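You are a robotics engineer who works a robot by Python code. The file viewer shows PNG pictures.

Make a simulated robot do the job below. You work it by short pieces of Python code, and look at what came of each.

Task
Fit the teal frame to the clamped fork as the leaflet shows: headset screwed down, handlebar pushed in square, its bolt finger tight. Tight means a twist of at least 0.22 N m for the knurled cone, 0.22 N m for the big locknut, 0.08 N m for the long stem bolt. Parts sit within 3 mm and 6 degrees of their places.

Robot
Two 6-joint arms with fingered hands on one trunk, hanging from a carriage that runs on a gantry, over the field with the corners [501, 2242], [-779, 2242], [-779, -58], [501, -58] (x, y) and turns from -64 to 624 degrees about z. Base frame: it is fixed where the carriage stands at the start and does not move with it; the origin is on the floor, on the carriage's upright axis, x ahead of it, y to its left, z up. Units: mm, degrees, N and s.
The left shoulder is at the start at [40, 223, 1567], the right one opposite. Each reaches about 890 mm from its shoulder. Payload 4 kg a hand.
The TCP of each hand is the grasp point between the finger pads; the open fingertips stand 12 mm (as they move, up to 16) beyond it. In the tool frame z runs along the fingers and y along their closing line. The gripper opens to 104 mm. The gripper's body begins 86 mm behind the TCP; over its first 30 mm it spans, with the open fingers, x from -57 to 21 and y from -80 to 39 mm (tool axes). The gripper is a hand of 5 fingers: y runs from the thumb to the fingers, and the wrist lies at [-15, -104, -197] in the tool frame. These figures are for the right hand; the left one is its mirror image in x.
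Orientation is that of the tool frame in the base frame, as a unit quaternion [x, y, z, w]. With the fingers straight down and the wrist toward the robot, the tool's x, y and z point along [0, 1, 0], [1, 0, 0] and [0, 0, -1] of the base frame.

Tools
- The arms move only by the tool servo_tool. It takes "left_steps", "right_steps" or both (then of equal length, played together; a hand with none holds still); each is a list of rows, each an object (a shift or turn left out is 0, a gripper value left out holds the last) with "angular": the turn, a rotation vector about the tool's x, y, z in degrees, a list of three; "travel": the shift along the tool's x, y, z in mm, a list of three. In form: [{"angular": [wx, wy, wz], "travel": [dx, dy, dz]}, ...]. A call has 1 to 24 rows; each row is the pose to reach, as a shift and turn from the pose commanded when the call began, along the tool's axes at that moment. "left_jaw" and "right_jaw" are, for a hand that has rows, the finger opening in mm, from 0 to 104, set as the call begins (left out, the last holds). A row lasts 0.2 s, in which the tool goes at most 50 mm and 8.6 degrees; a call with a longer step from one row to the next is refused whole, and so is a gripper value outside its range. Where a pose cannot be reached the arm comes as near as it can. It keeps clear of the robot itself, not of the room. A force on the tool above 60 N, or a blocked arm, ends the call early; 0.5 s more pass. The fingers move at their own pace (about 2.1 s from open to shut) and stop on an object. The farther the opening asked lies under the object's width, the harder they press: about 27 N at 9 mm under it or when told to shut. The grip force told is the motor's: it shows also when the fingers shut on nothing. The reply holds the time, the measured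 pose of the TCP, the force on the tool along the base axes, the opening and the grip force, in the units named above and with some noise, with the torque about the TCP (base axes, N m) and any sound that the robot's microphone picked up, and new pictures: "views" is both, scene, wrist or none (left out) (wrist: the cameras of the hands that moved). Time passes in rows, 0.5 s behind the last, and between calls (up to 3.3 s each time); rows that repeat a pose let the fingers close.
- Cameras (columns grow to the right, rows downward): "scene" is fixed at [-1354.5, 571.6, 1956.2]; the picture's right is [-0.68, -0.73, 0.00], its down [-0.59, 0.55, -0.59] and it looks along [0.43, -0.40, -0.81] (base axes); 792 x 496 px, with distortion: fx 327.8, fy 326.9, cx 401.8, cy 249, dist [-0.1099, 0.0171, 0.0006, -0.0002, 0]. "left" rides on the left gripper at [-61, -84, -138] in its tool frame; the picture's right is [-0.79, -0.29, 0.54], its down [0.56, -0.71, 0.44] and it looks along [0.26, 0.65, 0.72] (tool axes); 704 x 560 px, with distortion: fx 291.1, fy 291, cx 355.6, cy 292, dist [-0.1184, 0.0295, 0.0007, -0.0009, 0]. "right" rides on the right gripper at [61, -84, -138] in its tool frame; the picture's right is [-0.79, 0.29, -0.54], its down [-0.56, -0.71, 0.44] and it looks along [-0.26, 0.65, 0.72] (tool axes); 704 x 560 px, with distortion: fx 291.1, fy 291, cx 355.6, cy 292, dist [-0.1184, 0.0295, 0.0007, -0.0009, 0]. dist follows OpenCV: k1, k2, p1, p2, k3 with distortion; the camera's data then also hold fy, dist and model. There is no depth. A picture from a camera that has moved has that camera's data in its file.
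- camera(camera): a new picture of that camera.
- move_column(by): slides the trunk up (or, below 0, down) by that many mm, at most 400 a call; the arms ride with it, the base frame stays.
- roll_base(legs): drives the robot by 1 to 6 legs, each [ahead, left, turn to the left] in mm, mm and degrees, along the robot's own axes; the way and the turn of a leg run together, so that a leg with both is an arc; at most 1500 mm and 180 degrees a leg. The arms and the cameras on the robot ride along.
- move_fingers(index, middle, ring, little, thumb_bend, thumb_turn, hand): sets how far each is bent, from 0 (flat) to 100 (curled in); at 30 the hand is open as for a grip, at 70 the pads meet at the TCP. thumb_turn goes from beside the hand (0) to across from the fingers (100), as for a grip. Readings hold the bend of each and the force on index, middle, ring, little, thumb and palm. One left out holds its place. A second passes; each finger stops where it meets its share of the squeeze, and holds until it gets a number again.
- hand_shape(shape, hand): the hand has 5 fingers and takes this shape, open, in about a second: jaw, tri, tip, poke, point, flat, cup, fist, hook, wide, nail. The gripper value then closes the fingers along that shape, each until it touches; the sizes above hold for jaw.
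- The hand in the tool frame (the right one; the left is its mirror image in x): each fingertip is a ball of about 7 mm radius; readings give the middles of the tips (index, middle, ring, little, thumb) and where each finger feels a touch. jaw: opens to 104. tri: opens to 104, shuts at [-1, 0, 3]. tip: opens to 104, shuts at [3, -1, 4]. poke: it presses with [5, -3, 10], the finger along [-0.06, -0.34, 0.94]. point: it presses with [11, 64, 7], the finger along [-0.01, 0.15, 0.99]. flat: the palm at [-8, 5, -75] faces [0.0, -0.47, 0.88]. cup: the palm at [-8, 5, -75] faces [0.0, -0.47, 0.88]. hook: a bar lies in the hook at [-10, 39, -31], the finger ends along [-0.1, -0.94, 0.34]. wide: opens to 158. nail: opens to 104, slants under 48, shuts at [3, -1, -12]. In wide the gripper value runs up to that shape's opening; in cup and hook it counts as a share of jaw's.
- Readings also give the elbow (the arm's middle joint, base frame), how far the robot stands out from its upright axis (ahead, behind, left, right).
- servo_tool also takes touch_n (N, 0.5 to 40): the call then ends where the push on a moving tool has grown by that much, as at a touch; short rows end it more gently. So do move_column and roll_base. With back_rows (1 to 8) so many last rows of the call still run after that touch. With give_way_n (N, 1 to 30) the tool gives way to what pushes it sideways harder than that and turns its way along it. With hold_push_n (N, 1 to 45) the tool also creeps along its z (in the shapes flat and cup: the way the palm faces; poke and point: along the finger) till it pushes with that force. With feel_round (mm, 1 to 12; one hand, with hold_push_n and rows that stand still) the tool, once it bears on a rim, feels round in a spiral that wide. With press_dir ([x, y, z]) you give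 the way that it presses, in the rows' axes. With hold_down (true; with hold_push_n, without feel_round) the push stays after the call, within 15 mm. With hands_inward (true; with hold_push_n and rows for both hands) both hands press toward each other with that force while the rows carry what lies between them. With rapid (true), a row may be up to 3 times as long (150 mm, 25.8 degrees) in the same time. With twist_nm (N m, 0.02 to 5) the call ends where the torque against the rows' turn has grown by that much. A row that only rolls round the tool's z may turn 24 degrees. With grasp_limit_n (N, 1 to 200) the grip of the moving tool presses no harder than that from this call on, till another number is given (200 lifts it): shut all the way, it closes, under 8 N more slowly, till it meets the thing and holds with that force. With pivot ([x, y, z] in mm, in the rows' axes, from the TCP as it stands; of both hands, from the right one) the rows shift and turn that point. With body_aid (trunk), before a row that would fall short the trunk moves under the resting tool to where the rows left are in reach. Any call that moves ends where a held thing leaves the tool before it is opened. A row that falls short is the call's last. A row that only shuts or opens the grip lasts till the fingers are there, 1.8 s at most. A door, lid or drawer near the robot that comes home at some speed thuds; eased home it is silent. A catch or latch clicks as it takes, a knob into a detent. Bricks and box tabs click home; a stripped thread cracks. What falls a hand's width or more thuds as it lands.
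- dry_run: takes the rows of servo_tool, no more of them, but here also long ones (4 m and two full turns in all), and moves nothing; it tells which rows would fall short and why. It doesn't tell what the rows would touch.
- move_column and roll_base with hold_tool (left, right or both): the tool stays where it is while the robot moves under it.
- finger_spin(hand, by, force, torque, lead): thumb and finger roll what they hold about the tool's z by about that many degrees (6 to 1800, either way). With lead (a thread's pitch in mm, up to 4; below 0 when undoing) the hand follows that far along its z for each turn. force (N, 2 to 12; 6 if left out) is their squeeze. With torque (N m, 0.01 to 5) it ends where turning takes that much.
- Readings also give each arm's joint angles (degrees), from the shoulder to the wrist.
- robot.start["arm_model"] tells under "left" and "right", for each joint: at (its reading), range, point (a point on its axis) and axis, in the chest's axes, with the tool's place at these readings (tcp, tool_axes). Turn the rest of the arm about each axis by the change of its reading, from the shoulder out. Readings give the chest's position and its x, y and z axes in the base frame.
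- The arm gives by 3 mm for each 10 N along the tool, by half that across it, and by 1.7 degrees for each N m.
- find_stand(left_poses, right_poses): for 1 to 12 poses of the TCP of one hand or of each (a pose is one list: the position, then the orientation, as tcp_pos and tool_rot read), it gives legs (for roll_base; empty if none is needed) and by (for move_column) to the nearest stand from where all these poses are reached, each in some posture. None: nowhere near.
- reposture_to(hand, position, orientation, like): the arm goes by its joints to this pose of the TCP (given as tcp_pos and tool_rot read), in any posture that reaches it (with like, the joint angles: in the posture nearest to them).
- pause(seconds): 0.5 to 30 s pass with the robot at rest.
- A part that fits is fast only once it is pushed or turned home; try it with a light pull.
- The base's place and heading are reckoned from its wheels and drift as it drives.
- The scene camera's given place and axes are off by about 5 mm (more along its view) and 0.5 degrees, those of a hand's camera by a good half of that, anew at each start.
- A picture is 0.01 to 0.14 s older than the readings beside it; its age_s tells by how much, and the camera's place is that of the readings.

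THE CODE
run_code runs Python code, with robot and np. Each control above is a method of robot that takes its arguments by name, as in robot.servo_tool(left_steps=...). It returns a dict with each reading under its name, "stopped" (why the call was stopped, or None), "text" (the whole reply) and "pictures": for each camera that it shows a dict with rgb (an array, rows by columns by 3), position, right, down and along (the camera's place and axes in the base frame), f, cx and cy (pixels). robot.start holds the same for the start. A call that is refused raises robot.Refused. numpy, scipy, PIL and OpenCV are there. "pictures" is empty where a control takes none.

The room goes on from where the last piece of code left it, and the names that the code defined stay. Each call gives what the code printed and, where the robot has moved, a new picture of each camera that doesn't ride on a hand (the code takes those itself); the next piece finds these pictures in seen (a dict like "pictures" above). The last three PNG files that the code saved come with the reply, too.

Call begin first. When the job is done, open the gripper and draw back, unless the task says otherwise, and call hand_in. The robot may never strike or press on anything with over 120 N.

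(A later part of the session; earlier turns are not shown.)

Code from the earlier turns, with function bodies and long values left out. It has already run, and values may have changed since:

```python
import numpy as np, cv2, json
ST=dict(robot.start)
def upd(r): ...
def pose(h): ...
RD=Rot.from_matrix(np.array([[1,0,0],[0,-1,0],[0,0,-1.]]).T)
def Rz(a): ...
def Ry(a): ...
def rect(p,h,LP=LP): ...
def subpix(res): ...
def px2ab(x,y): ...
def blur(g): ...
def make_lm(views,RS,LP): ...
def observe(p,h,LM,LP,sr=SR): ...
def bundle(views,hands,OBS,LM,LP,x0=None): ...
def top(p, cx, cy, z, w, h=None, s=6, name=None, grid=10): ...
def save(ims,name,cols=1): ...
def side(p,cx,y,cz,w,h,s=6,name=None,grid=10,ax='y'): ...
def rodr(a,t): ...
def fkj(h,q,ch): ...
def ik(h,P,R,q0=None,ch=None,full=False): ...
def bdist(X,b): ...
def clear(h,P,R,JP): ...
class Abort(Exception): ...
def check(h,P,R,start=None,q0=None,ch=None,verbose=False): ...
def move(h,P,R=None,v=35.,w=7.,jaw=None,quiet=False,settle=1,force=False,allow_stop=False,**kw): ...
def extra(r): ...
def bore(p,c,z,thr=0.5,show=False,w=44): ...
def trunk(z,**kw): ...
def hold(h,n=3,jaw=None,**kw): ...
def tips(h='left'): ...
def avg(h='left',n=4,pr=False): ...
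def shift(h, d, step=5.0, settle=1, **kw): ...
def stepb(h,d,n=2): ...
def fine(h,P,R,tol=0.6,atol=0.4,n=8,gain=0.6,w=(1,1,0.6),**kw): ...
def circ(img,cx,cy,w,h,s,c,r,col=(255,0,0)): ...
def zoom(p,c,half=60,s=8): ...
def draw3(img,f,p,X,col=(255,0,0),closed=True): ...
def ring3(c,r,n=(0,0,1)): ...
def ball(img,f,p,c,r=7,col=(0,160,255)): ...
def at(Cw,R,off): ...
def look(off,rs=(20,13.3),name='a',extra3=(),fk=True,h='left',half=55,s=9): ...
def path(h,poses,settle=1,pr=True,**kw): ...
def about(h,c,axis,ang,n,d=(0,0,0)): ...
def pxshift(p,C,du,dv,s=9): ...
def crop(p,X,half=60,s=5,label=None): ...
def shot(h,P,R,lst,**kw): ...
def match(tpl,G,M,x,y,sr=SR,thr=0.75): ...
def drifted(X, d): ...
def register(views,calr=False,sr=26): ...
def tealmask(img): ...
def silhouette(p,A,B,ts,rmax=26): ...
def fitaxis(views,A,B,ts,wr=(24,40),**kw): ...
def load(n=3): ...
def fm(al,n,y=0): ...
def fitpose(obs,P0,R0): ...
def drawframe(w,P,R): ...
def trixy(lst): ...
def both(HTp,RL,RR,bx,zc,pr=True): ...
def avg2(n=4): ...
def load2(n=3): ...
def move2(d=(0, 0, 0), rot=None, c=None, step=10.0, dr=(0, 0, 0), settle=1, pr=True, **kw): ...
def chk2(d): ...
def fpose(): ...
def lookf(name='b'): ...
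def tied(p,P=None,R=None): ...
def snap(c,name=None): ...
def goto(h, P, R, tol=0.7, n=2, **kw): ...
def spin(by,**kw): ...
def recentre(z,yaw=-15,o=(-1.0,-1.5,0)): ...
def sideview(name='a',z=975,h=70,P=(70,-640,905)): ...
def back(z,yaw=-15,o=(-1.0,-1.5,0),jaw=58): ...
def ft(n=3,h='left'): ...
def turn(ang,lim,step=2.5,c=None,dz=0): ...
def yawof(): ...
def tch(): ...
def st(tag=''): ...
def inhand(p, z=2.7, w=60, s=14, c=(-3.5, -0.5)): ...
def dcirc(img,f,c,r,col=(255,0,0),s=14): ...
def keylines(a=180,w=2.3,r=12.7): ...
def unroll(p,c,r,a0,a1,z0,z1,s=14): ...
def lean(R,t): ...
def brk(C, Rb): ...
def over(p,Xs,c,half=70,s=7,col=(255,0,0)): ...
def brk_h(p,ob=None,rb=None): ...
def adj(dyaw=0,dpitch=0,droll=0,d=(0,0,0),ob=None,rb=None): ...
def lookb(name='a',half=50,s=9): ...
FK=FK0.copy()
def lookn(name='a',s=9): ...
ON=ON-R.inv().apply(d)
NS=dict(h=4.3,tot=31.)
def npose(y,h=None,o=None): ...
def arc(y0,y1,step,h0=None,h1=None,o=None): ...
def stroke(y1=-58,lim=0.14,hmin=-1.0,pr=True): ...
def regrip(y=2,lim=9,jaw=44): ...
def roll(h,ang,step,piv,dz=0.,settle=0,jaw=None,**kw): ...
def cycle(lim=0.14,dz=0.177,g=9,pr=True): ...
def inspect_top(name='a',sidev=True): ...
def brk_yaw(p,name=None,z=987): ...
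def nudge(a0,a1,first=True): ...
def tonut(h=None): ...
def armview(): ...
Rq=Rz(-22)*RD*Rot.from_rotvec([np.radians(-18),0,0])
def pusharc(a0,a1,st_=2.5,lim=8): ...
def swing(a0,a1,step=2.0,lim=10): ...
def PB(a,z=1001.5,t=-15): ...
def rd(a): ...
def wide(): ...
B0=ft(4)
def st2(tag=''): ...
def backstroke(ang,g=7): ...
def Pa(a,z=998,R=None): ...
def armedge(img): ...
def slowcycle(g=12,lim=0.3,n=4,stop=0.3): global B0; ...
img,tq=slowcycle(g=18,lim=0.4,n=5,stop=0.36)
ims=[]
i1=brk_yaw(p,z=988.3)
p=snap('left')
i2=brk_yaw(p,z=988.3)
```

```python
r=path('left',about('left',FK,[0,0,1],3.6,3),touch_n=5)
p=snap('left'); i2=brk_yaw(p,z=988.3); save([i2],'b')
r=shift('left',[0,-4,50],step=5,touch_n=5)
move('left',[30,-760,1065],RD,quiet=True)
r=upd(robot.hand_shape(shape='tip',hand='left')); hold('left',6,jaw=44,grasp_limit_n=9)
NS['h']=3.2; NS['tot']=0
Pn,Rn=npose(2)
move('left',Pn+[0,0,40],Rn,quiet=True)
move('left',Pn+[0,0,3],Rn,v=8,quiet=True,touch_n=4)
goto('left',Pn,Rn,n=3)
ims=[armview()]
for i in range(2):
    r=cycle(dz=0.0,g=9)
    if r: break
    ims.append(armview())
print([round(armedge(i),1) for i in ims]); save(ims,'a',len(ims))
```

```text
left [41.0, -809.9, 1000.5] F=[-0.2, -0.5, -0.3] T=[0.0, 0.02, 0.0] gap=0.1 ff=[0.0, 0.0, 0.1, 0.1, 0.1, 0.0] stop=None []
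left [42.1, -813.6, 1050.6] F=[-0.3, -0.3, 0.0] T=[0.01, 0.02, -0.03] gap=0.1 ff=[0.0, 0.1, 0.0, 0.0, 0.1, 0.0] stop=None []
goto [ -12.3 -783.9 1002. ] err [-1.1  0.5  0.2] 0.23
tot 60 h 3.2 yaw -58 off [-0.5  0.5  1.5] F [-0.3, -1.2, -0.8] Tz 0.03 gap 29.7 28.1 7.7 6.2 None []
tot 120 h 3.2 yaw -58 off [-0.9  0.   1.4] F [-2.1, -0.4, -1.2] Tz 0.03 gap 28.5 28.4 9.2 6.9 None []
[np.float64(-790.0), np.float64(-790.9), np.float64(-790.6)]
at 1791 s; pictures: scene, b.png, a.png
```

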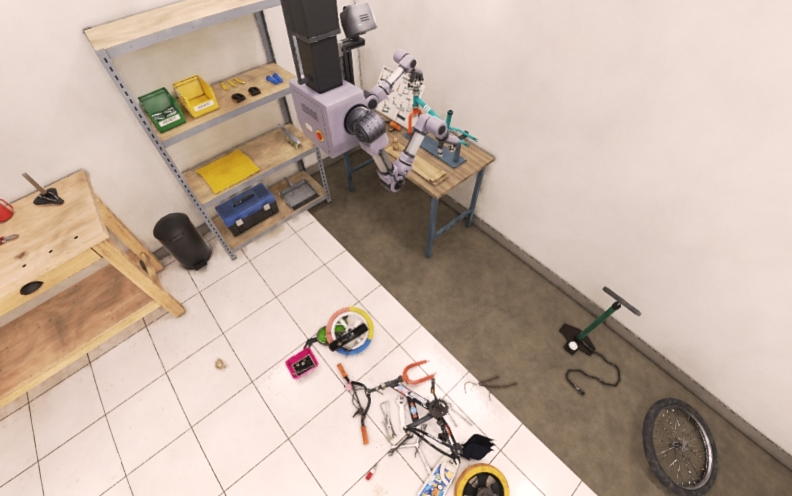

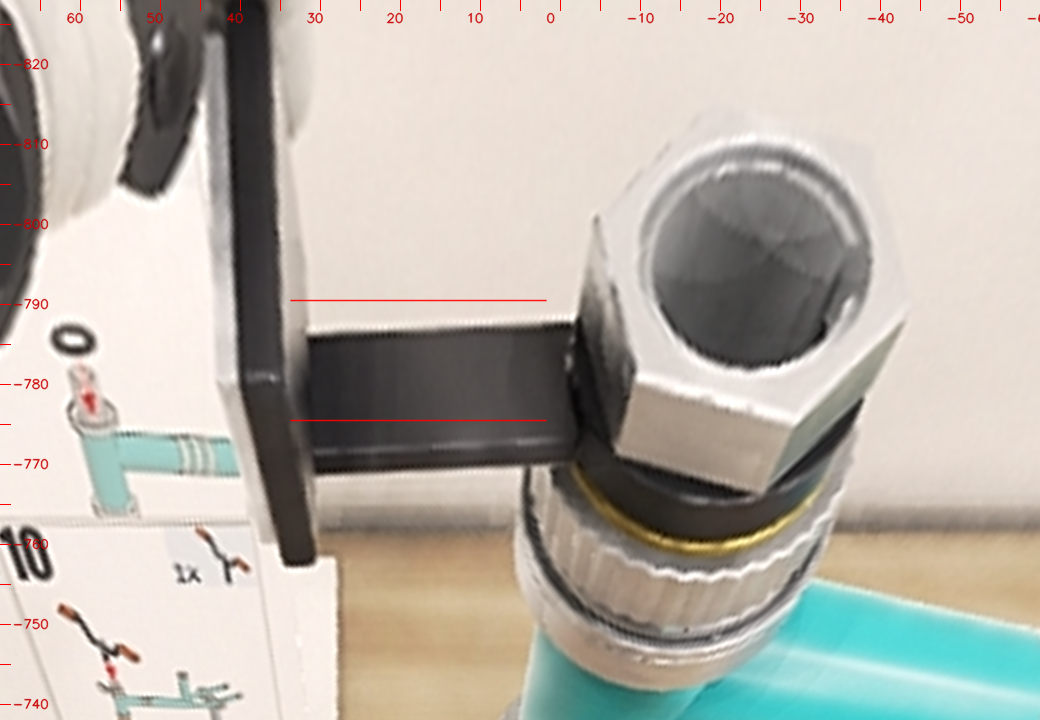

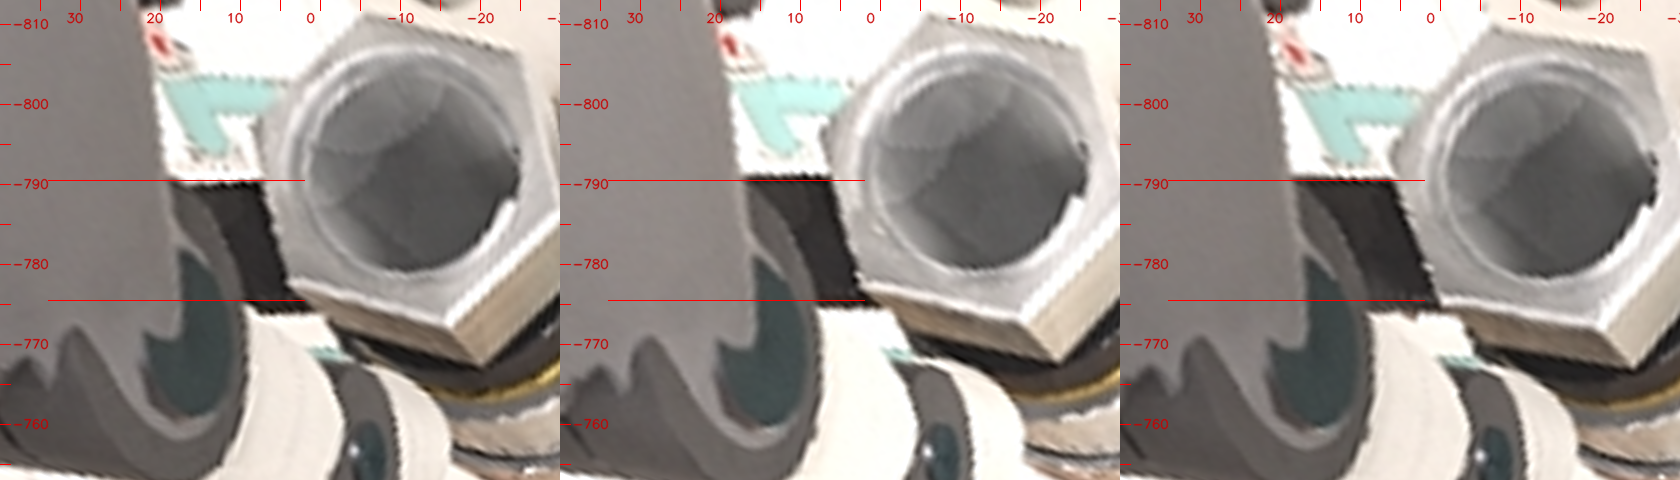

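```python
ims=[]
for g in (12,18,18):
    img,tq=slowcycle(g=g,lim=0.42,n=5,stop=0.35); ims.append(img)
    if tq>0.33 or armedge(img)<-794: break
save(ims,'a',len(ims))
```

```text
grip 1794.1 z 1000.7 gap 29.2 tipdist 40.6 10.7 9.6 F [0.2, -0.5, 0.6] Tz 0.0 ['left_touch: [[-5.9, 15.8, 4.2], -, -, -, [-1.3, -16.1, 1.3]]']
  yaw -10 Taxis 0.090 F [-0.5 -0.3 -0.2] z 1000.0 tipdist 40.6 10.7 10.0 None
  yaw -22 Taxis 0.079 F [-0.4 -0.4 -1.3] z 1002.0 tipdist 40.6 10.8 10.0 None
  yaw -34 Taxis 0.091 F [-1.8 -1.  -0. ] z 1000.2 tipdist 41.1 11.3 9.0 None
  yaw -46 Taxis 0.126 F [-3.  -1.4  0.7] z 1000.3 tipdist 40.7 11.6 8.8 None
  yaw -58 Taxis 0.132 F [-1.1  0.8  0.3] z 1001.3 tipdist 40.7 10.9 10.3 None
tot 180 edge -791.4
grip 1811.7 z 1000.7 gap 25.3 tipdist 40.5 16.9 15.8 F [-0.9, -1.3, -0.1] Tz 0.08 ['left_touch: [[-7.0, 15.0, 4.0], -, -, -, [0.0, -15.5, 3.1]]']
  yaw -10 Taxis 0.155 F [ 0.6 -0.8  0.1] z 1000.4 tipdist 40.7 17.8 16.5 None
  yaw -22 Taxis 0.202 F [ 1.   0.2 -0.2] z 1001.3 tipdist 40.7 17.7 17.4 None
  yaw -34 Taxis 0.235 F [-0.7 -0.2  0.4] z 1001.4 tipdist 39.9 18.2 17.7 None
  yaw -46 Taxis 0.307 F [-0.7  0.7  0.4] z 1000.2 tipdist 39.9 18.3 18.1 None
  yaw -58 Taxis 0.321 F [-2.3 -0.1 -0. ] z 1000.3 tipdist 39.9 19.4 17.3 None
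tot 239 edge -792.2
grip 1829.4 z 1000.7 gap 28.2 tipdist 42.3 16.1 16.1 F [0.0, 0.2, -0.5] Tz 0.12 ['left_touch: [[-6.8, 15.2, 4.5], -, -, -, [0.3, -16.9, 1.6]]']
  yaw -10 Taxis 0.364 F [ 1.2 -1.3  0.8] z 1001.9 tipdist 41.6 18.6 17.2 None
tot 250 edge -793.0
at 1834 s; pictures: scene, a.png
```

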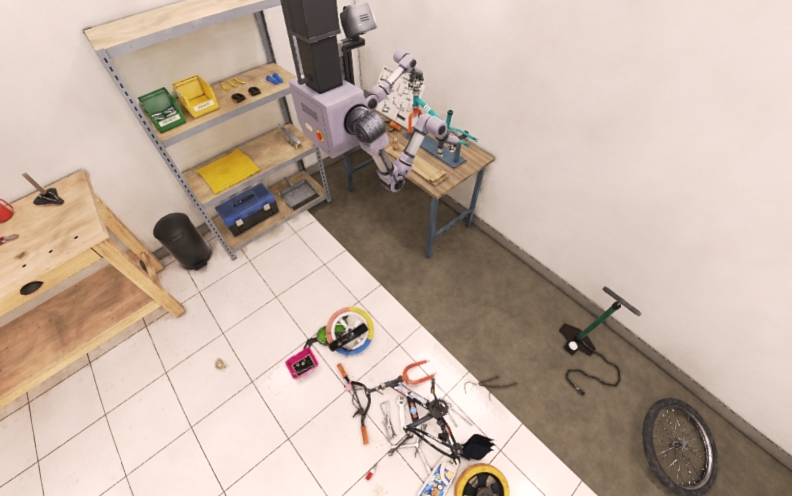

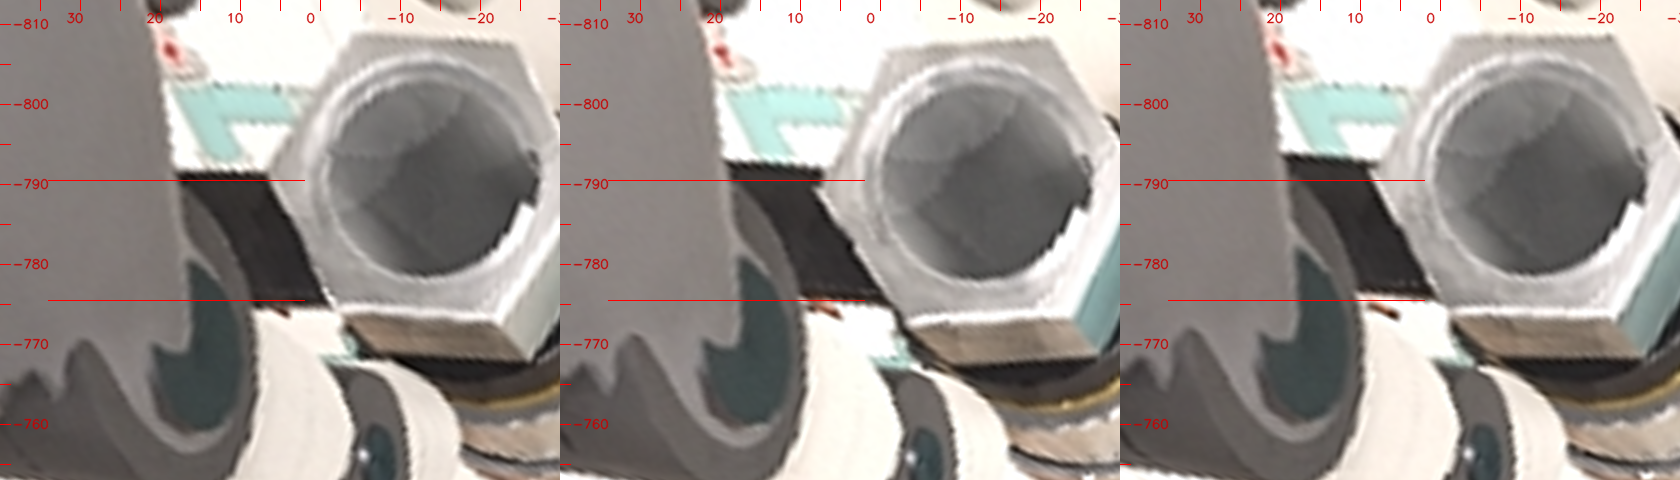

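```python
r=shift('left',[0,0,50],step=5,touch_n=5)
move('left',[75,-790,1050],RD,quiet=True,settle=2); pa=snap('left')
move('left',[60,-790,1030],Rz(35)*RD,quiet=True,settle=2); pb=snap('left')
i1=brk_yaw(pa,z=988.3); i2=brk_yaw(pb,z=988.3)
move('left',[100,-650,1050],RD,quiet=True)
move('left',[95,-630,915],RD,quiet=True,settle=2); p2=snap('left')
save([i1,i2],'a'); save([side(p2,5,-783,985,130,70,s=10,grid=5)],'b')
```

```text
left [-12.6, -783.8, 1051.2] F=[0.3, -0.2, 0.4] T=[0.01, -0.01, -0.02] gap=43.6 ff=[0.0, 0.0, 0.0, 0.0, 0.0, 0.1] stop=None []
at 1843 s; pictures: scene, a.png, b.png
```

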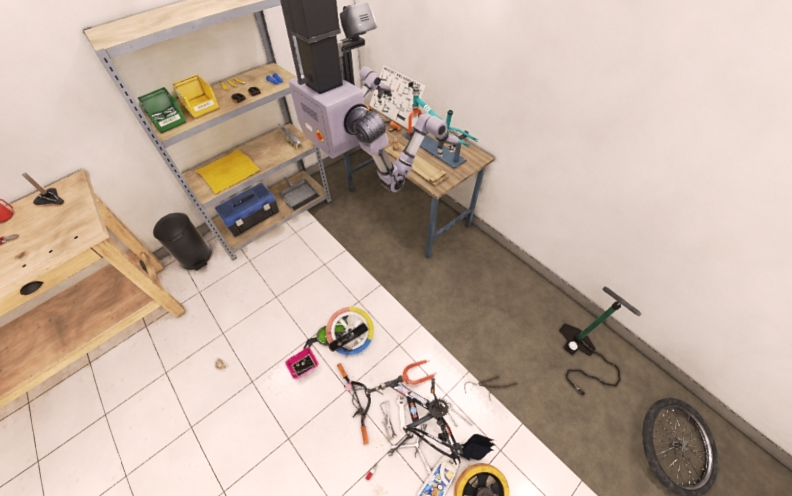

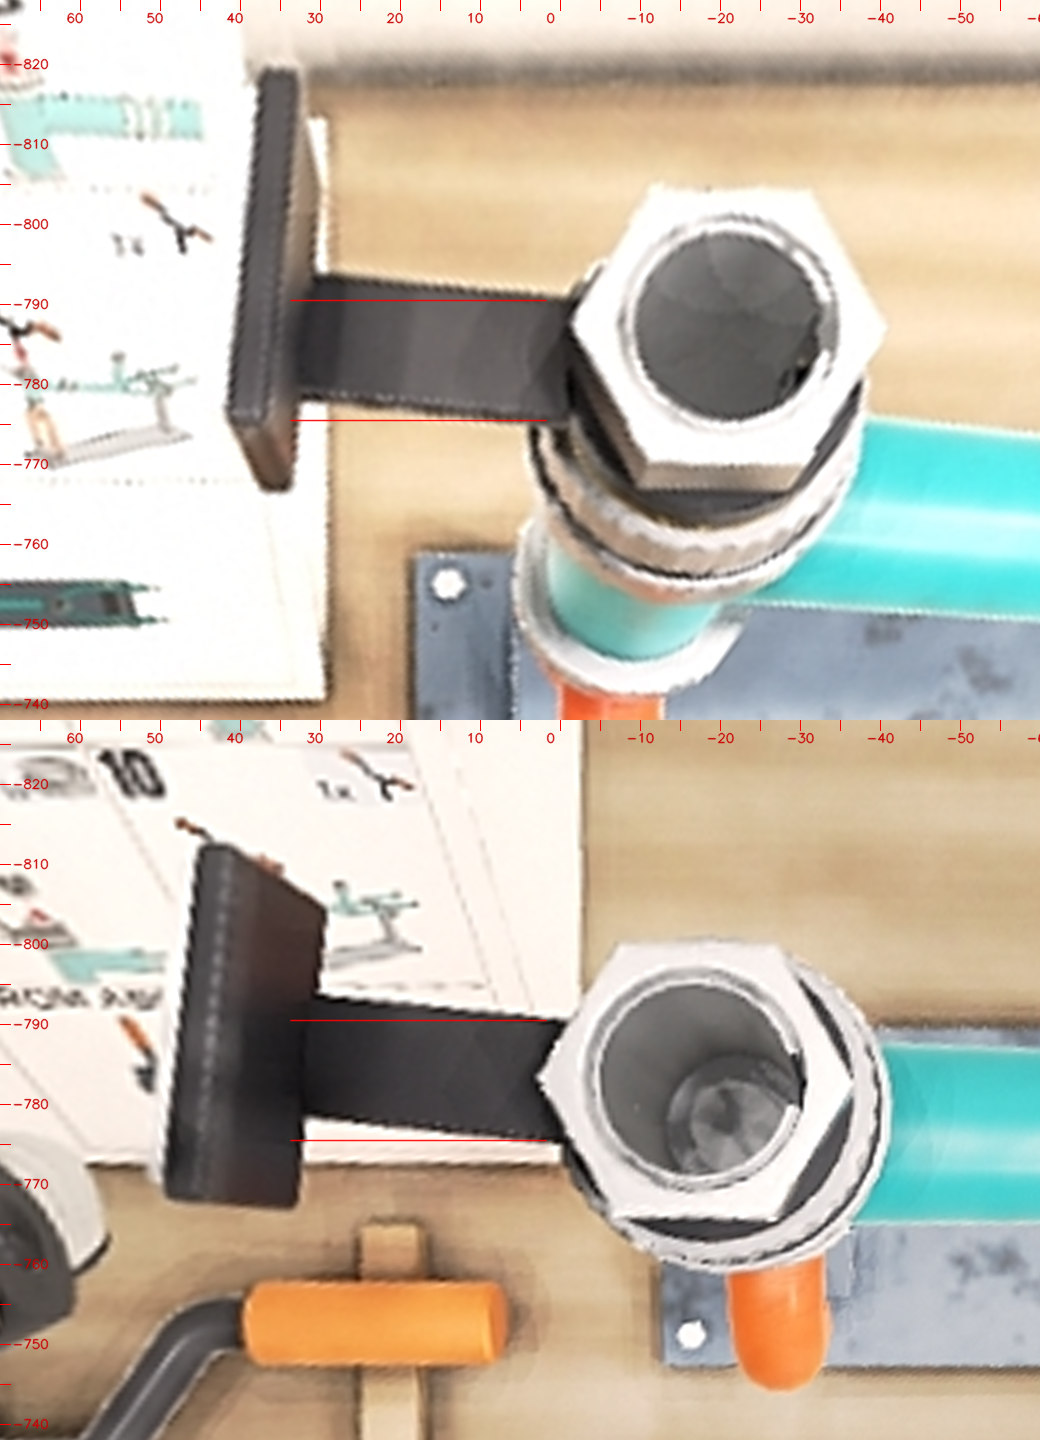

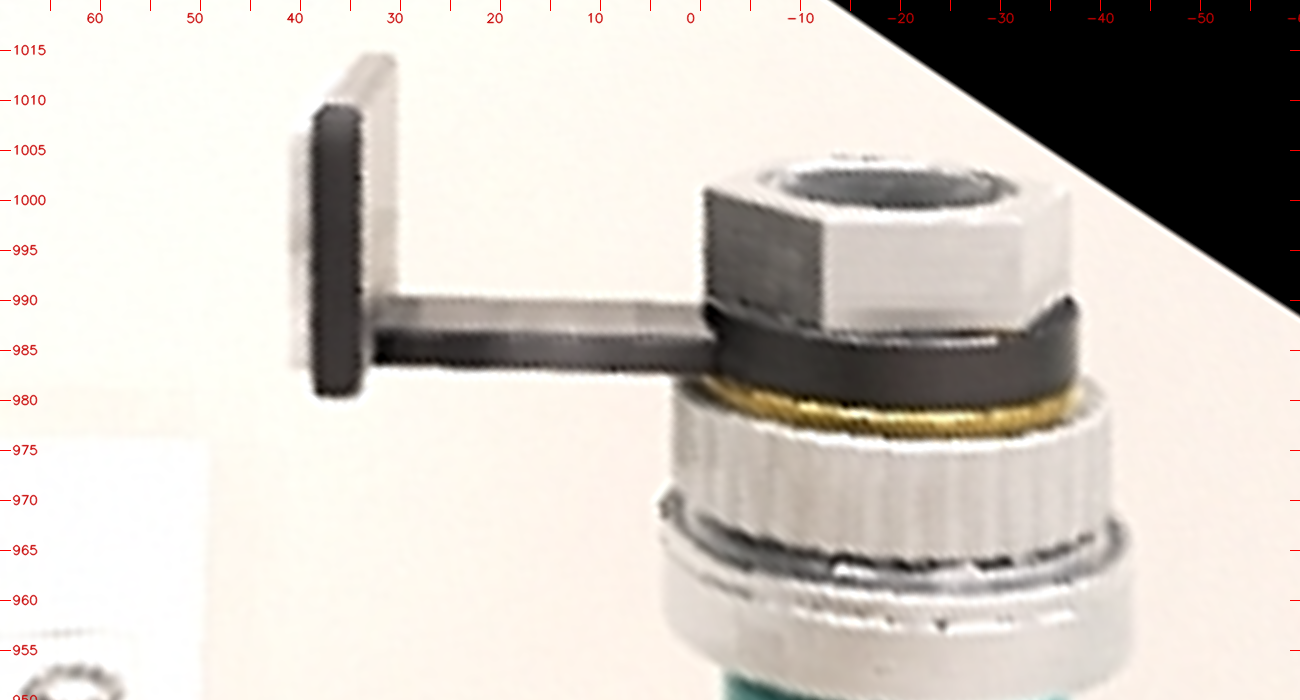

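```python
move('left',[100,-650,1050],RD,quiet=True)
r=upd(robot.hand_shape(shape='poke',hand='left')); hold('left',3)
move('left',Pa(-15,1050),Rq,quiet=True,v=15,w=5)
move('left',Pa(-15,1003),Rq,v=6,quiet=True,touch_n=3,settle=2)
goto('left',Pa(-15),Rq,n=2,touch_n=3)
r=pusharc(-15,-6,st_=1.0,lim=6)
p=snap('left'); i1=brk_yaw(p,z=988.3)
if not r['stopped']:
    r=path('left',about('left',FK,[0,0,1],3.0,4),touch_n=6); print(tch())
p=snap('left'); i2=brk_yaw(p,z=988.3)
save([i1,i2],'a')
```

```text
goto [  32.1 -823.6 1000.3] err [0.5 0.2 0. ] 0.51
left [39.1, -816.2, 999.8] F=[-0.8, -1.2, 0.4] T=[-0.03, 0.04, -0.01] gap=0.0 ff=[0.9, 0.1, 0.0, 0.0, 0.1, 0.1] stop=None []
['left_touch: [[-7.7, -3.5, -12.5], -, -, -, -]'] [  34.5 -814.8  996.4]
left [41.8, -813.1, 1001.3] F=[-0.2, -1.3, 0.6] T=[0.01, 0.02, 0.04] gap=0.0 ff=[1.5, 0.0, 0.1, 0.1, 0.0, 0.0] stop=None []
['left_touch: [[-8.5, -0.9, -10.9], -, -, -, -]']
at 1857 s; pictures: scene, a.png
```

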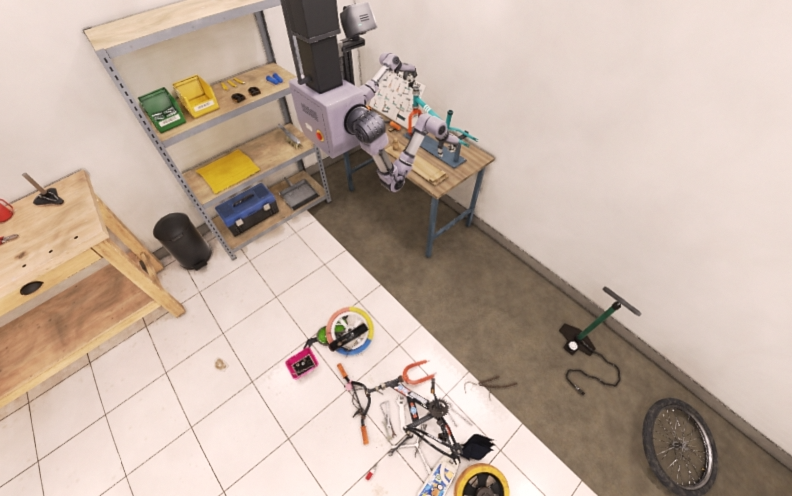

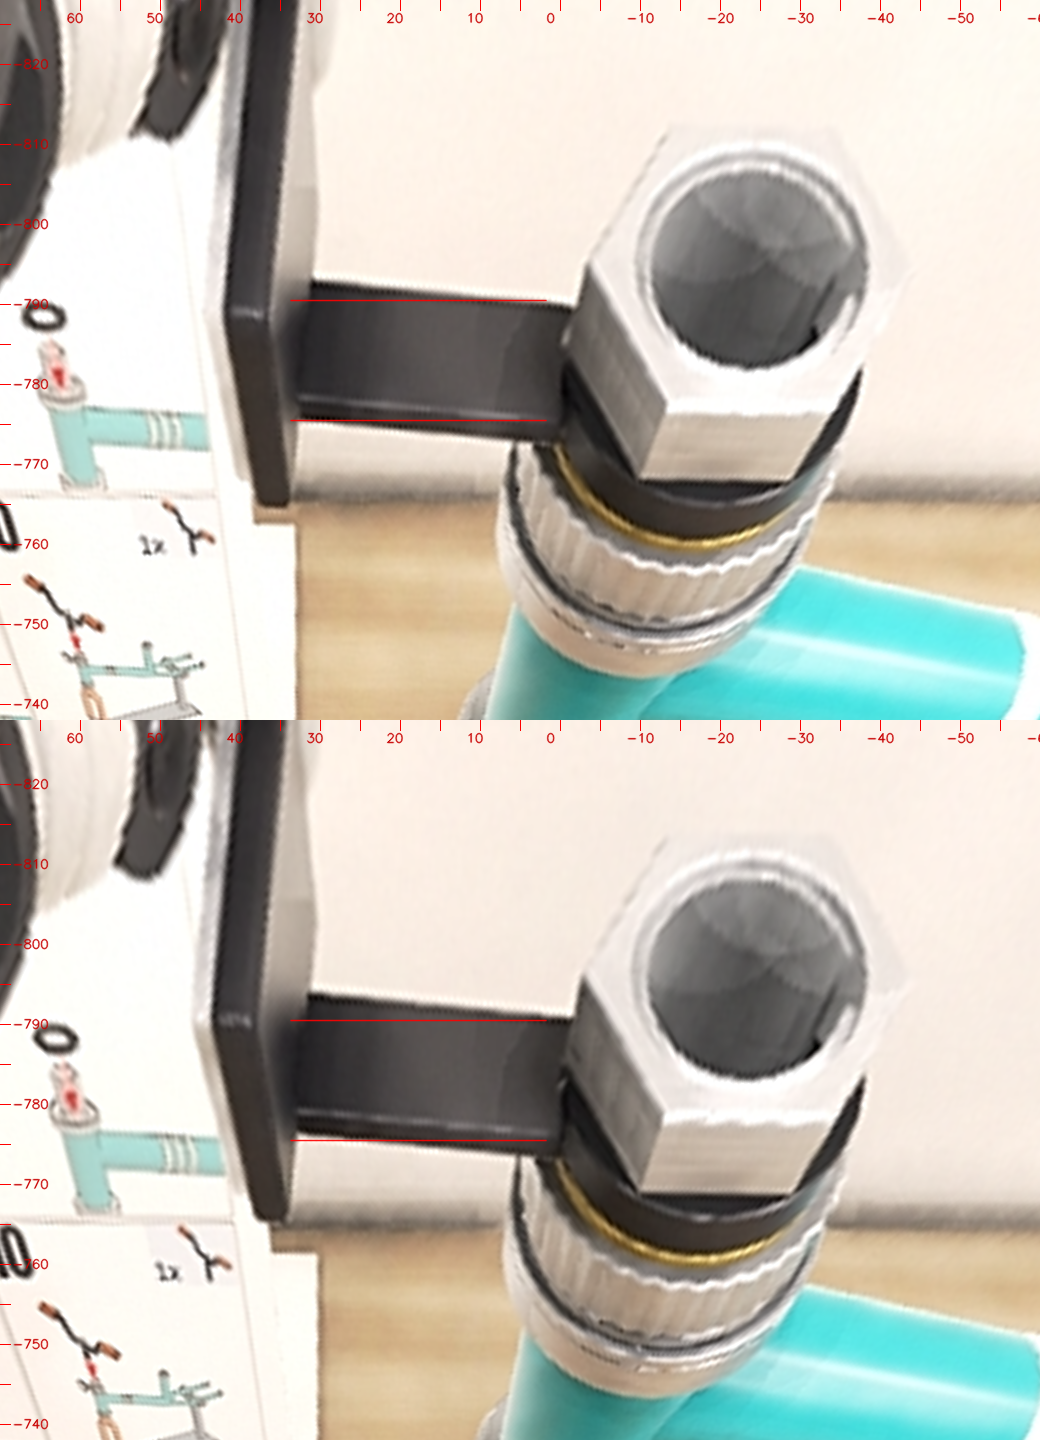

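```python
r=shift('left',[0,-9,0],step=2)
r=shift('left',[0,0,50],step=5,touch_n=5)
def tonut2(y,h=3.2):
    move('left',[30,-760,1065],RD,quiet=True)
    r=upd(robot.hand_shape(shape='tip',hand='left')); hold('left',6,jaw=44,grasp_limit_n=9)
    NS['h']=h; NS['tot']=0
    Pn,Rn=npose(2)
    move('left',Pn+[0,0,40],Rn,quiet=True)
    move('left',Pn+[0,0,3],Rn,v=8,quiet=True,touch_n=4)
    goto('left',Pn,Rn,n=3)
    if y!=2: roll('left',2-y,8,ON,settle=1)
tonut2(-52)
ims=[]
r=hold('left',4,jaw=12,grasp_limit_n=18); st2('grip')
r=roll('left',-54,4,ON,settle=0); st2('turned %.0f'%yawof())
hold('left',3,jaw=44); ims.append(armview())
for i in range(3):
    roll('left',60,8,ON,settle=1)
    r=hold('left',4,jaw=12,grasp_limit_n=12 if i==0 else 9); r=roll('left',-60,6,ON,settle=0); st2('turned %.0f'%yawof())
    hold('left',3,jaw=44); ims.append(armview())
print([round(armedge(i),1) for i in ims])
r=shift('left',[0,0,50],step=5,touch_n=5)
r=upd(robot.hand_shape(shape='poke',hand='left')); hold('left',3)
move('left',Pa(-14,1050),Rq,quiet=True,v=15,w=5)
move('left',Pa(-14,1003),Rq,v=6,quiet=True,touch_n=3,settle=2)
goto('left',Pa(-14),Rq,n=2,touch_n=3)
r=pusharc(-14,2,st_=1.2,lim=5)
p=snap('left'); brk_yaw(p,'a',z=988.3);
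```

```text
left [40.4, -821.6, 1000.0] F=[-0.3, 0.0, -0.3] T=[-0.04, -0.02, -0.02] gap=0.0 ff=[0.0, 0.0, 0.1, 0.0, 0.0, 0.0] stop=None []
left [39.9, -823.5, 1049.1] F=[-0.4, -0.7, -0.3] T=[0.02, 0.03, -0.01] gap=0.0 ff=[0.1, 0.0, 0.0, 0.1, 0.0, 0.0] stop=None []
goto [ -12.8 -782.8 1002.9] err [-0.6 -0.6 -0.7] 0.10
grip 1874.0 z 1001.6 gap 26.0 tipdist 41.1 17.0 15.9 F [-1.2, 0.6, 0.4] Tz 0.1 ['left_touch: [[-7.0, 14.7, 3.0], -, -, -, [0.2, -16.4, 3.0]]']
turned 2 1877.2 z 1002.0 gap 24.0 tipdist 40.5 19.6 16.6 F [-0.7, -2.4, -0.1] Tz -0.15 ['left_touch: [[-5.6, 14.9, 4.2], -, -, -, [0.0, -15.9, 2.2]]']
turned 2 1885.5 z 1002.4 gap 26.8 tipdist 41.0 12.9 10.5 F [-3.1, -2.7, -0.2] Tz -0.07 ['left_touch: [[-5.8, 14.9, 3.7], -, -, -, [-1.7, -17.1, 2.1]]']
turned 2 1893.4 z 1002.7 gap 28.8 tipdist 40.9 9.2 8.1 F [-2.0, -1.0, 0.2] Tz -0.05 ['left_touch: [[-6.5, 14.5, 4.1], -, -, -, [-1.2, -16.5, 1.9]]']
turned 2 1901.6 z 1001.7 gap 26.6 tipdist 41.1 8.7 9.2 F [-0.3, 1.0, -0.4] Tz -0.03 ['left_touch: [[-5.5, 16.1, 4.5], -, -, -, [-2.4, -16.2, 2.7]]']
[np.float64(-791.8), np.float64(-792.4), np.float64(-792.0), np.float64(-791.4)]
left [-14.6, -782.2, 1051.3] F=[-0.7, -0.7, 0.5] T=[0.02, 0.01, 0.02] gap=43.5 ff=[0.0, 0.1, 0.0, 0.0, 0.1, 0.1] stop=None []
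goto [  33.1 -821.7 1000.5] err [ 0.2 -0.9 -0.2] 0.12
left [41.4, -809.4, 1000.5] F=[-0.1, -0.6, -0.6] T=[-0.02, -0.01, 0.0] gap=0.0 ff=[0.0, 0.1, 0.1, 0.0, 0.1, 0.0] stop=None []
[] [  37.  -808.2  997.9]
at 1917 s; pictures: scene, a.png
```

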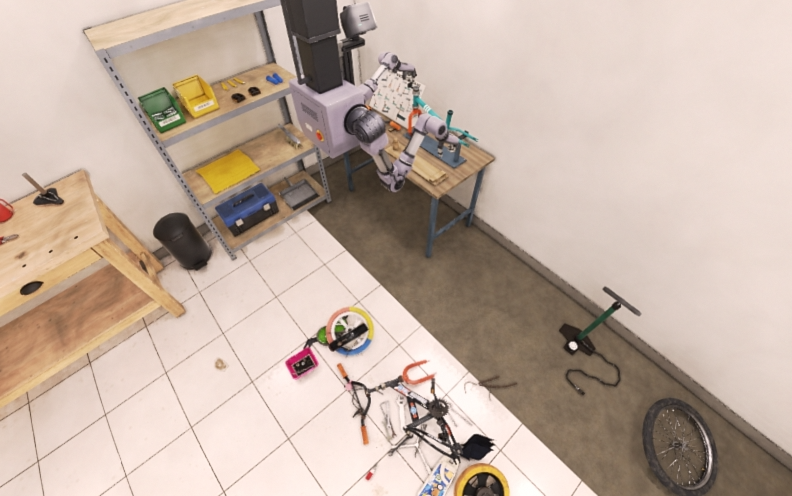

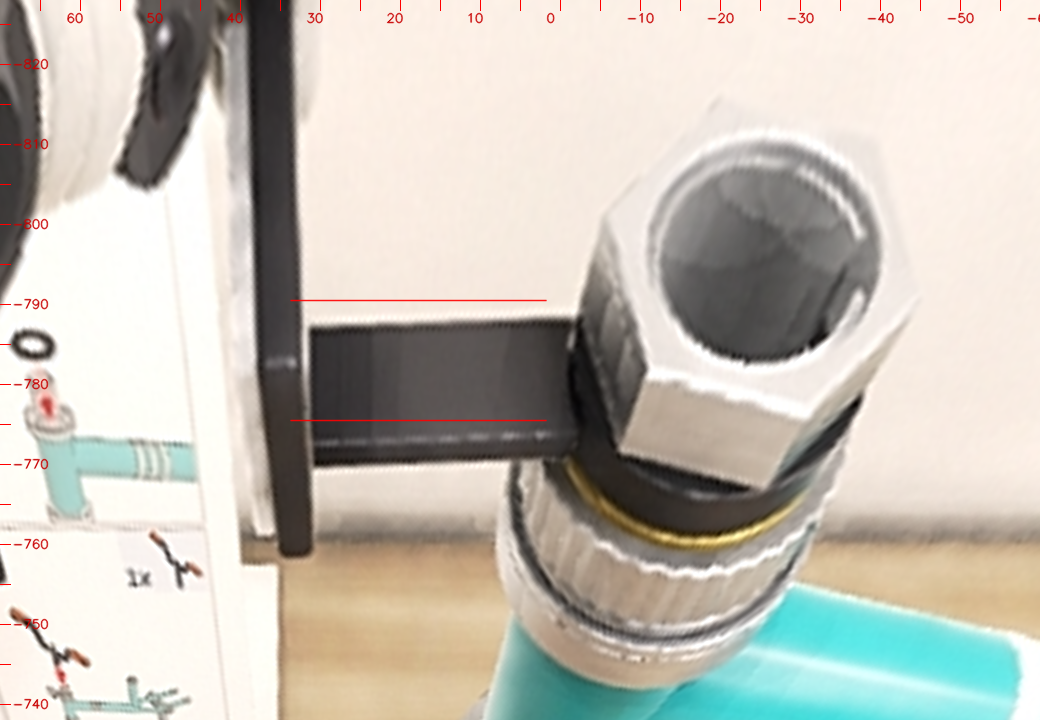

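```python
r=path('left',about('left',FK,[0,0,1],5.8,6),touch_n=5)
p=snap('left'); brk_yaw(p,'a',z=988.3);
```

```text
left [44.1, -803.4, 1000.2] F=[-0.1, 0.0, 0.6] T=[0.03, -0.02, -0.03] gap=0.0 ff=[0.1, 0.1, 0.0, 0.0, 0.1, 0.0] stop=None []
at 1918 s; pictures: scene, a.png
```

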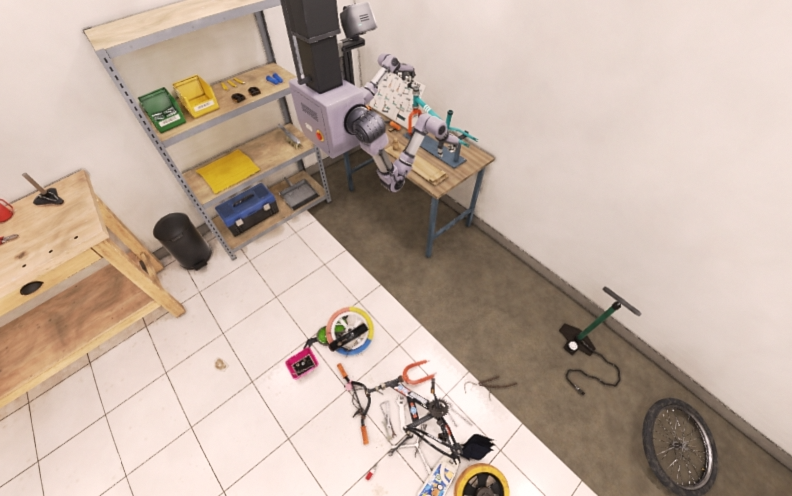

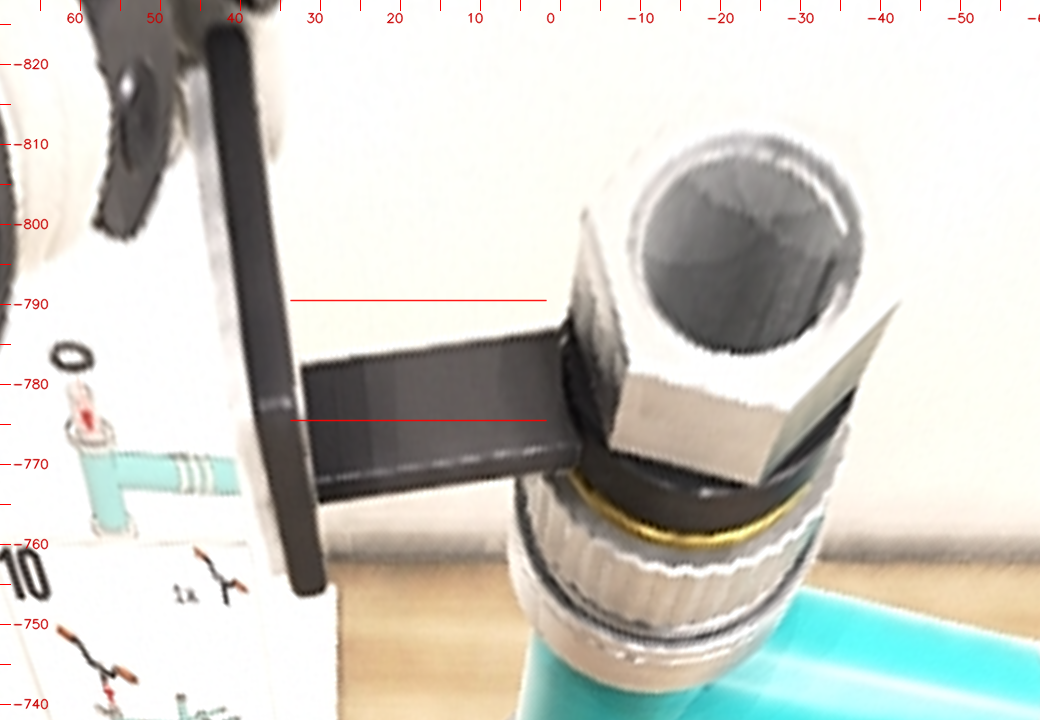

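```python
r=shift('left',[0,-5,0],step=2)
r=shift('left',[0,0,50],step=5,touch_n=5)
tonut2(2)
ims=[armview()]
for i in range(2):
    r=cycle(dz=0.0,g=9)
    if r: break
    ims.append(armview())
print([round(armedge(i),1) for i in ims])
for g in (12,18,18):
    img,tq=slowcycle(g=g,lim=0.42,n=5,stop=0.35); ims.append(img)
    if tq>0.33 or armedge(img)<-794: break
save(ims,'b',3)
r=shift('left',[0,0,50],step=5,touch_n=5)
move('left',[60,-790,1030],Rz(35)*RD,quiet=True,settle=2); pb=snap('left'); brk_yaw(pb,'a',z=988.3);
```

```text
left [45.0, -806.6, 1001.3] F=[-0.6, 0.3, -0.7] T=[-0.01, 0.02, 0.02] gap=0.0 ff=[0.0, 0.1, 0.0, 0.0, 0.0, 0.0] stop=None []
left [44.3, -807.9, 1050.4] F=[-0.1, 0.0, 0.3] T=[0.03, -0.01, -0.03] gap=0.0 ff=[0.1, 0.0, 0.0, 0.0, 0.0, 0.1] stop=None []
goto [ -12.  -784.  1000.8] err [-1.4  0.6  1.4] 0.40
tot 60 h 3.2 yaw -58 off [0.6 0.4 3.7] F [-0.9, -2.9, 0.0] Tz 0.03 gap 28.8 28.8 8.3 6.5 None []
tot 120 h 3.2 yaw -58 off [0.1 0.8 1.5] F [-1.1, -4.3, -0.8] Tz 0.06 gap 25.5 26.2 9.4 7.1 None []
[np.float64(-786.2), np.float64(-787.4), np.float64(-787.9)]
grip 1951.0 z 1002.2 gap 26.9 tipdist 41.8 11.8 9.5 F [-0.9, -2.8, -0.5] Tz -0.01 ['left_touch: [[-6.3, 15.8, 3.6], -, -, -, [-0.9, -15.0, 1.9]]']
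  yaw -10 Taxis 0.067 F [ 0.5 -0.8 -1.1] z 1002.4 tipdist 41.4 11.5 10.3 None
  yaw -22 Taxis 0.101 F [-0.6 -0.8 -1. ] z 1001.2 tipdist 41.4 11.3 10.7 None
  yaw -34 Taxis 0.094 F [-0.4 -1.5 -0.8] z 1001.8 tipdist 41.4 11.6 10.4 None
  yaw -46 Taxis 0.126 F [-1.5 -2.6 -0.4] z 1001.0 tipdist 41.4 12.8 10.2 None
  yaw -58 Taxis 0.148 F [-1.4 -1.2 -0.8] z 1002.4 tipdist 42.3 12.3 10.3 None
tot 180 edge -787.9
grip 1968.7 z 1000.6 gap 25.2 tipdist 40.5 16.8 16.8 F [-0.7, 0.4, 0.9] Tz 0.05 ['left_touch: [[-7.6, 15.5, 3.8], -, -, -, [0.0, -15.2, 3.2]]']
  yaw -10 Taxis 0.186 F [-0.6 -0.1 -0. ] z 1000.4 tipdist 40.1 17.4 17.0 None
  yaw -22 Taxis 0.228 F [-0.2  0.4  0.5] z 1002.0 tipdist 41.2 17.2 17.1 None
  yaw -33 Taxis 0.269 F [0.  0.9 0.1] z 1000.5 tipdist 41.2 17.7 17.6 None
  yaw -46 Taxis 0.320 F [-1.6 -2.4 -0.7] z 1000.5 tipdist 39.7 19.2 16.9 None
  yaw -58 Taxis 0.350 F [ 0.6 -2.2 -0.5] z 1001.5 tipdist 41.4 18.0 17.0 None
tot 239 edge -789.2
left [-13.1, -783.8, 1052.6] F=[0.2, 0.5, -1.1] T=[-0.03, -0.01, -0.04] gap=44.9 ff=[0.0, 0.0, 0.0, 0.0, 0.0, 0.0] stop=None []
at 1989 s; pictures: scene, b.png, a.png
```

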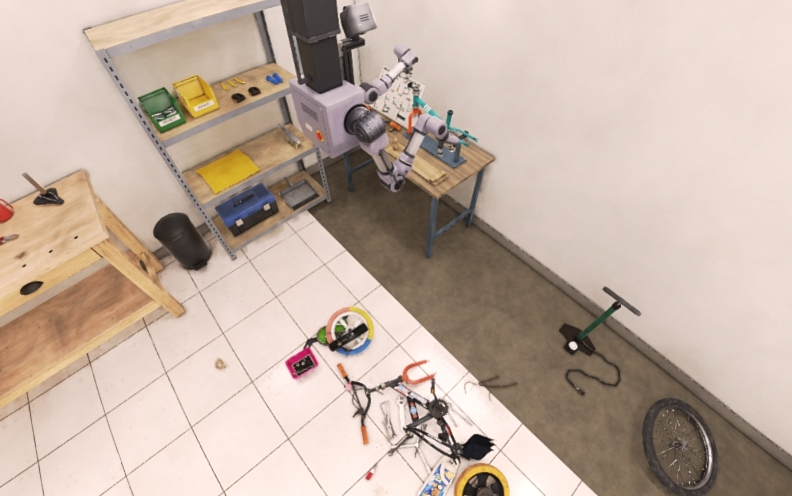

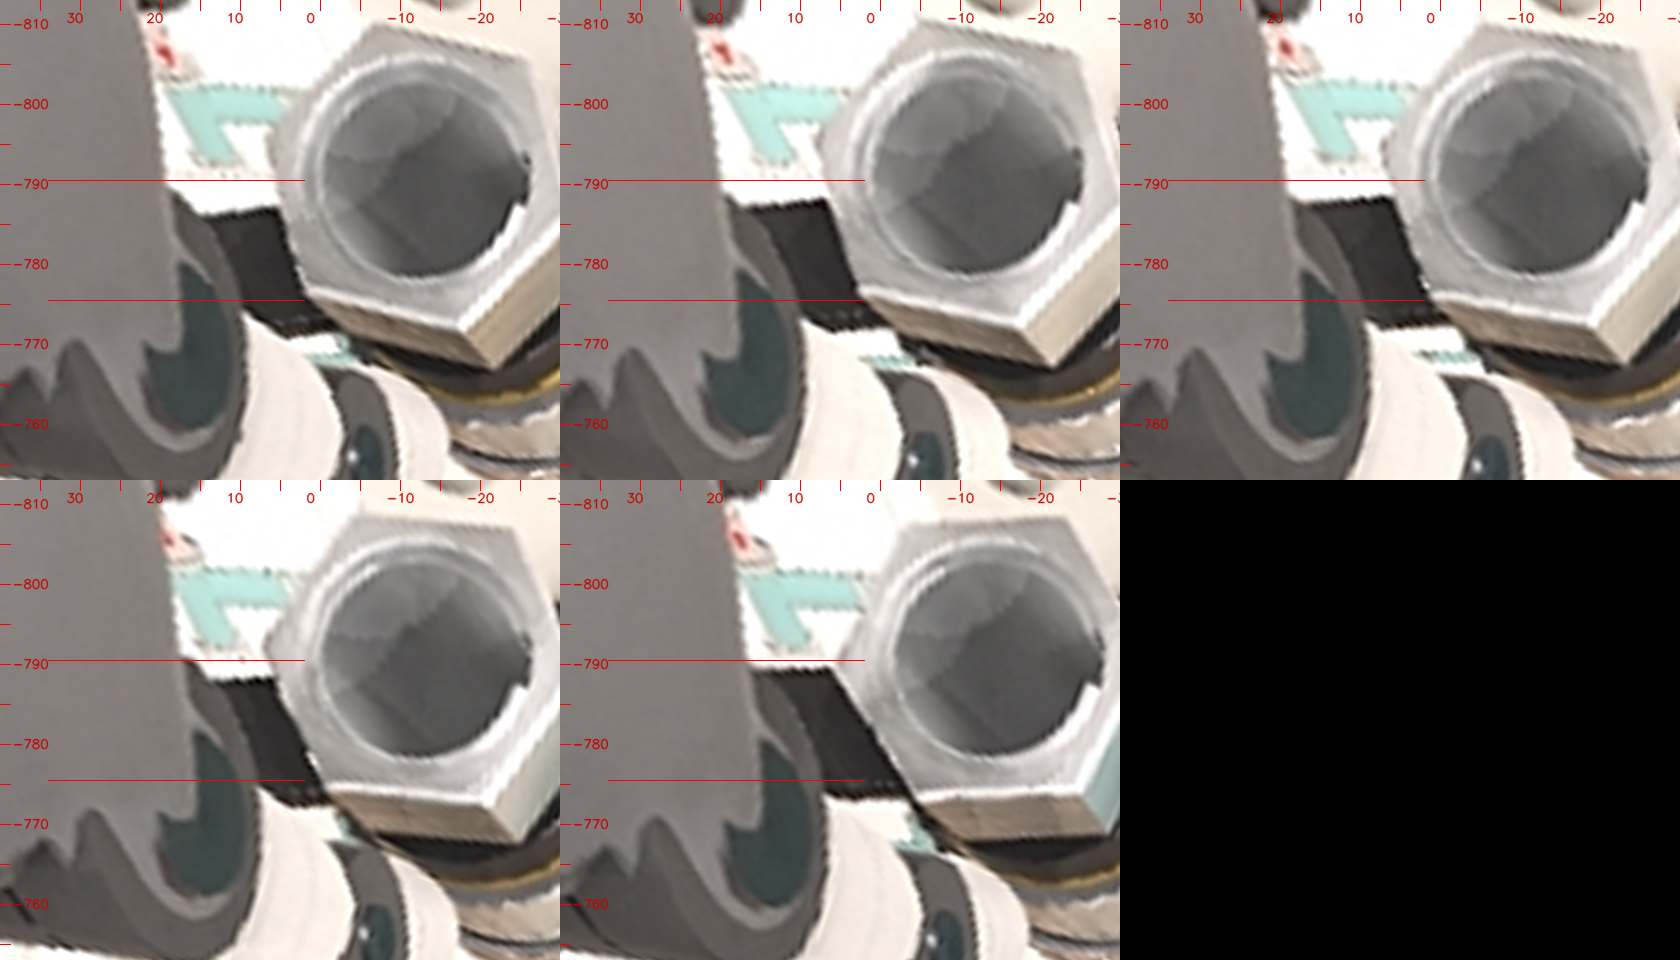

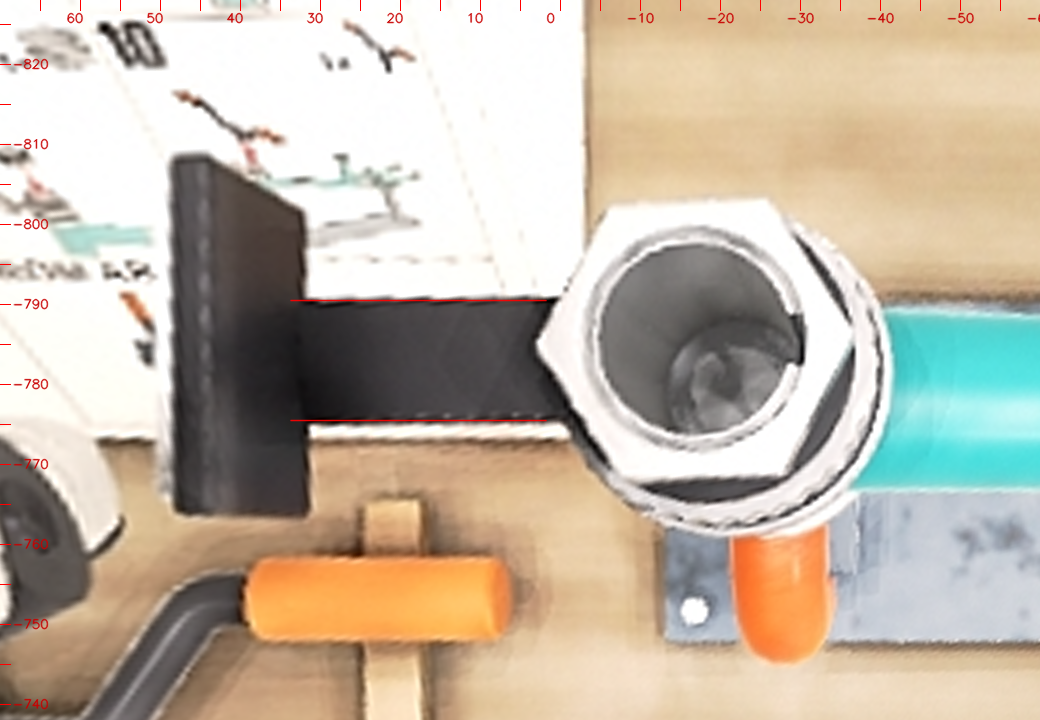

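```python
move('left',[130,-700,1060],Rz(20)*RD,quiet=True)
VH=[]
shot('left',[330,-640,900],Rz(10)*RD,VH)
shot('left',[330,-700,850],Rz(35)*RD,VH)
shot('left',[230,-680,850],Rz(50)*RD,VH)
shot('left',[330,-600,800],Rz(0)*RD,VH)
save([p['rgb'] for p in VH],'a',2)
save([top(p,285,-700,687,440,220,s=2.0,grid=20) for p in VH],'b',2)
```

```text
at 1997 s; pictures: scene, a.png, b.png
```

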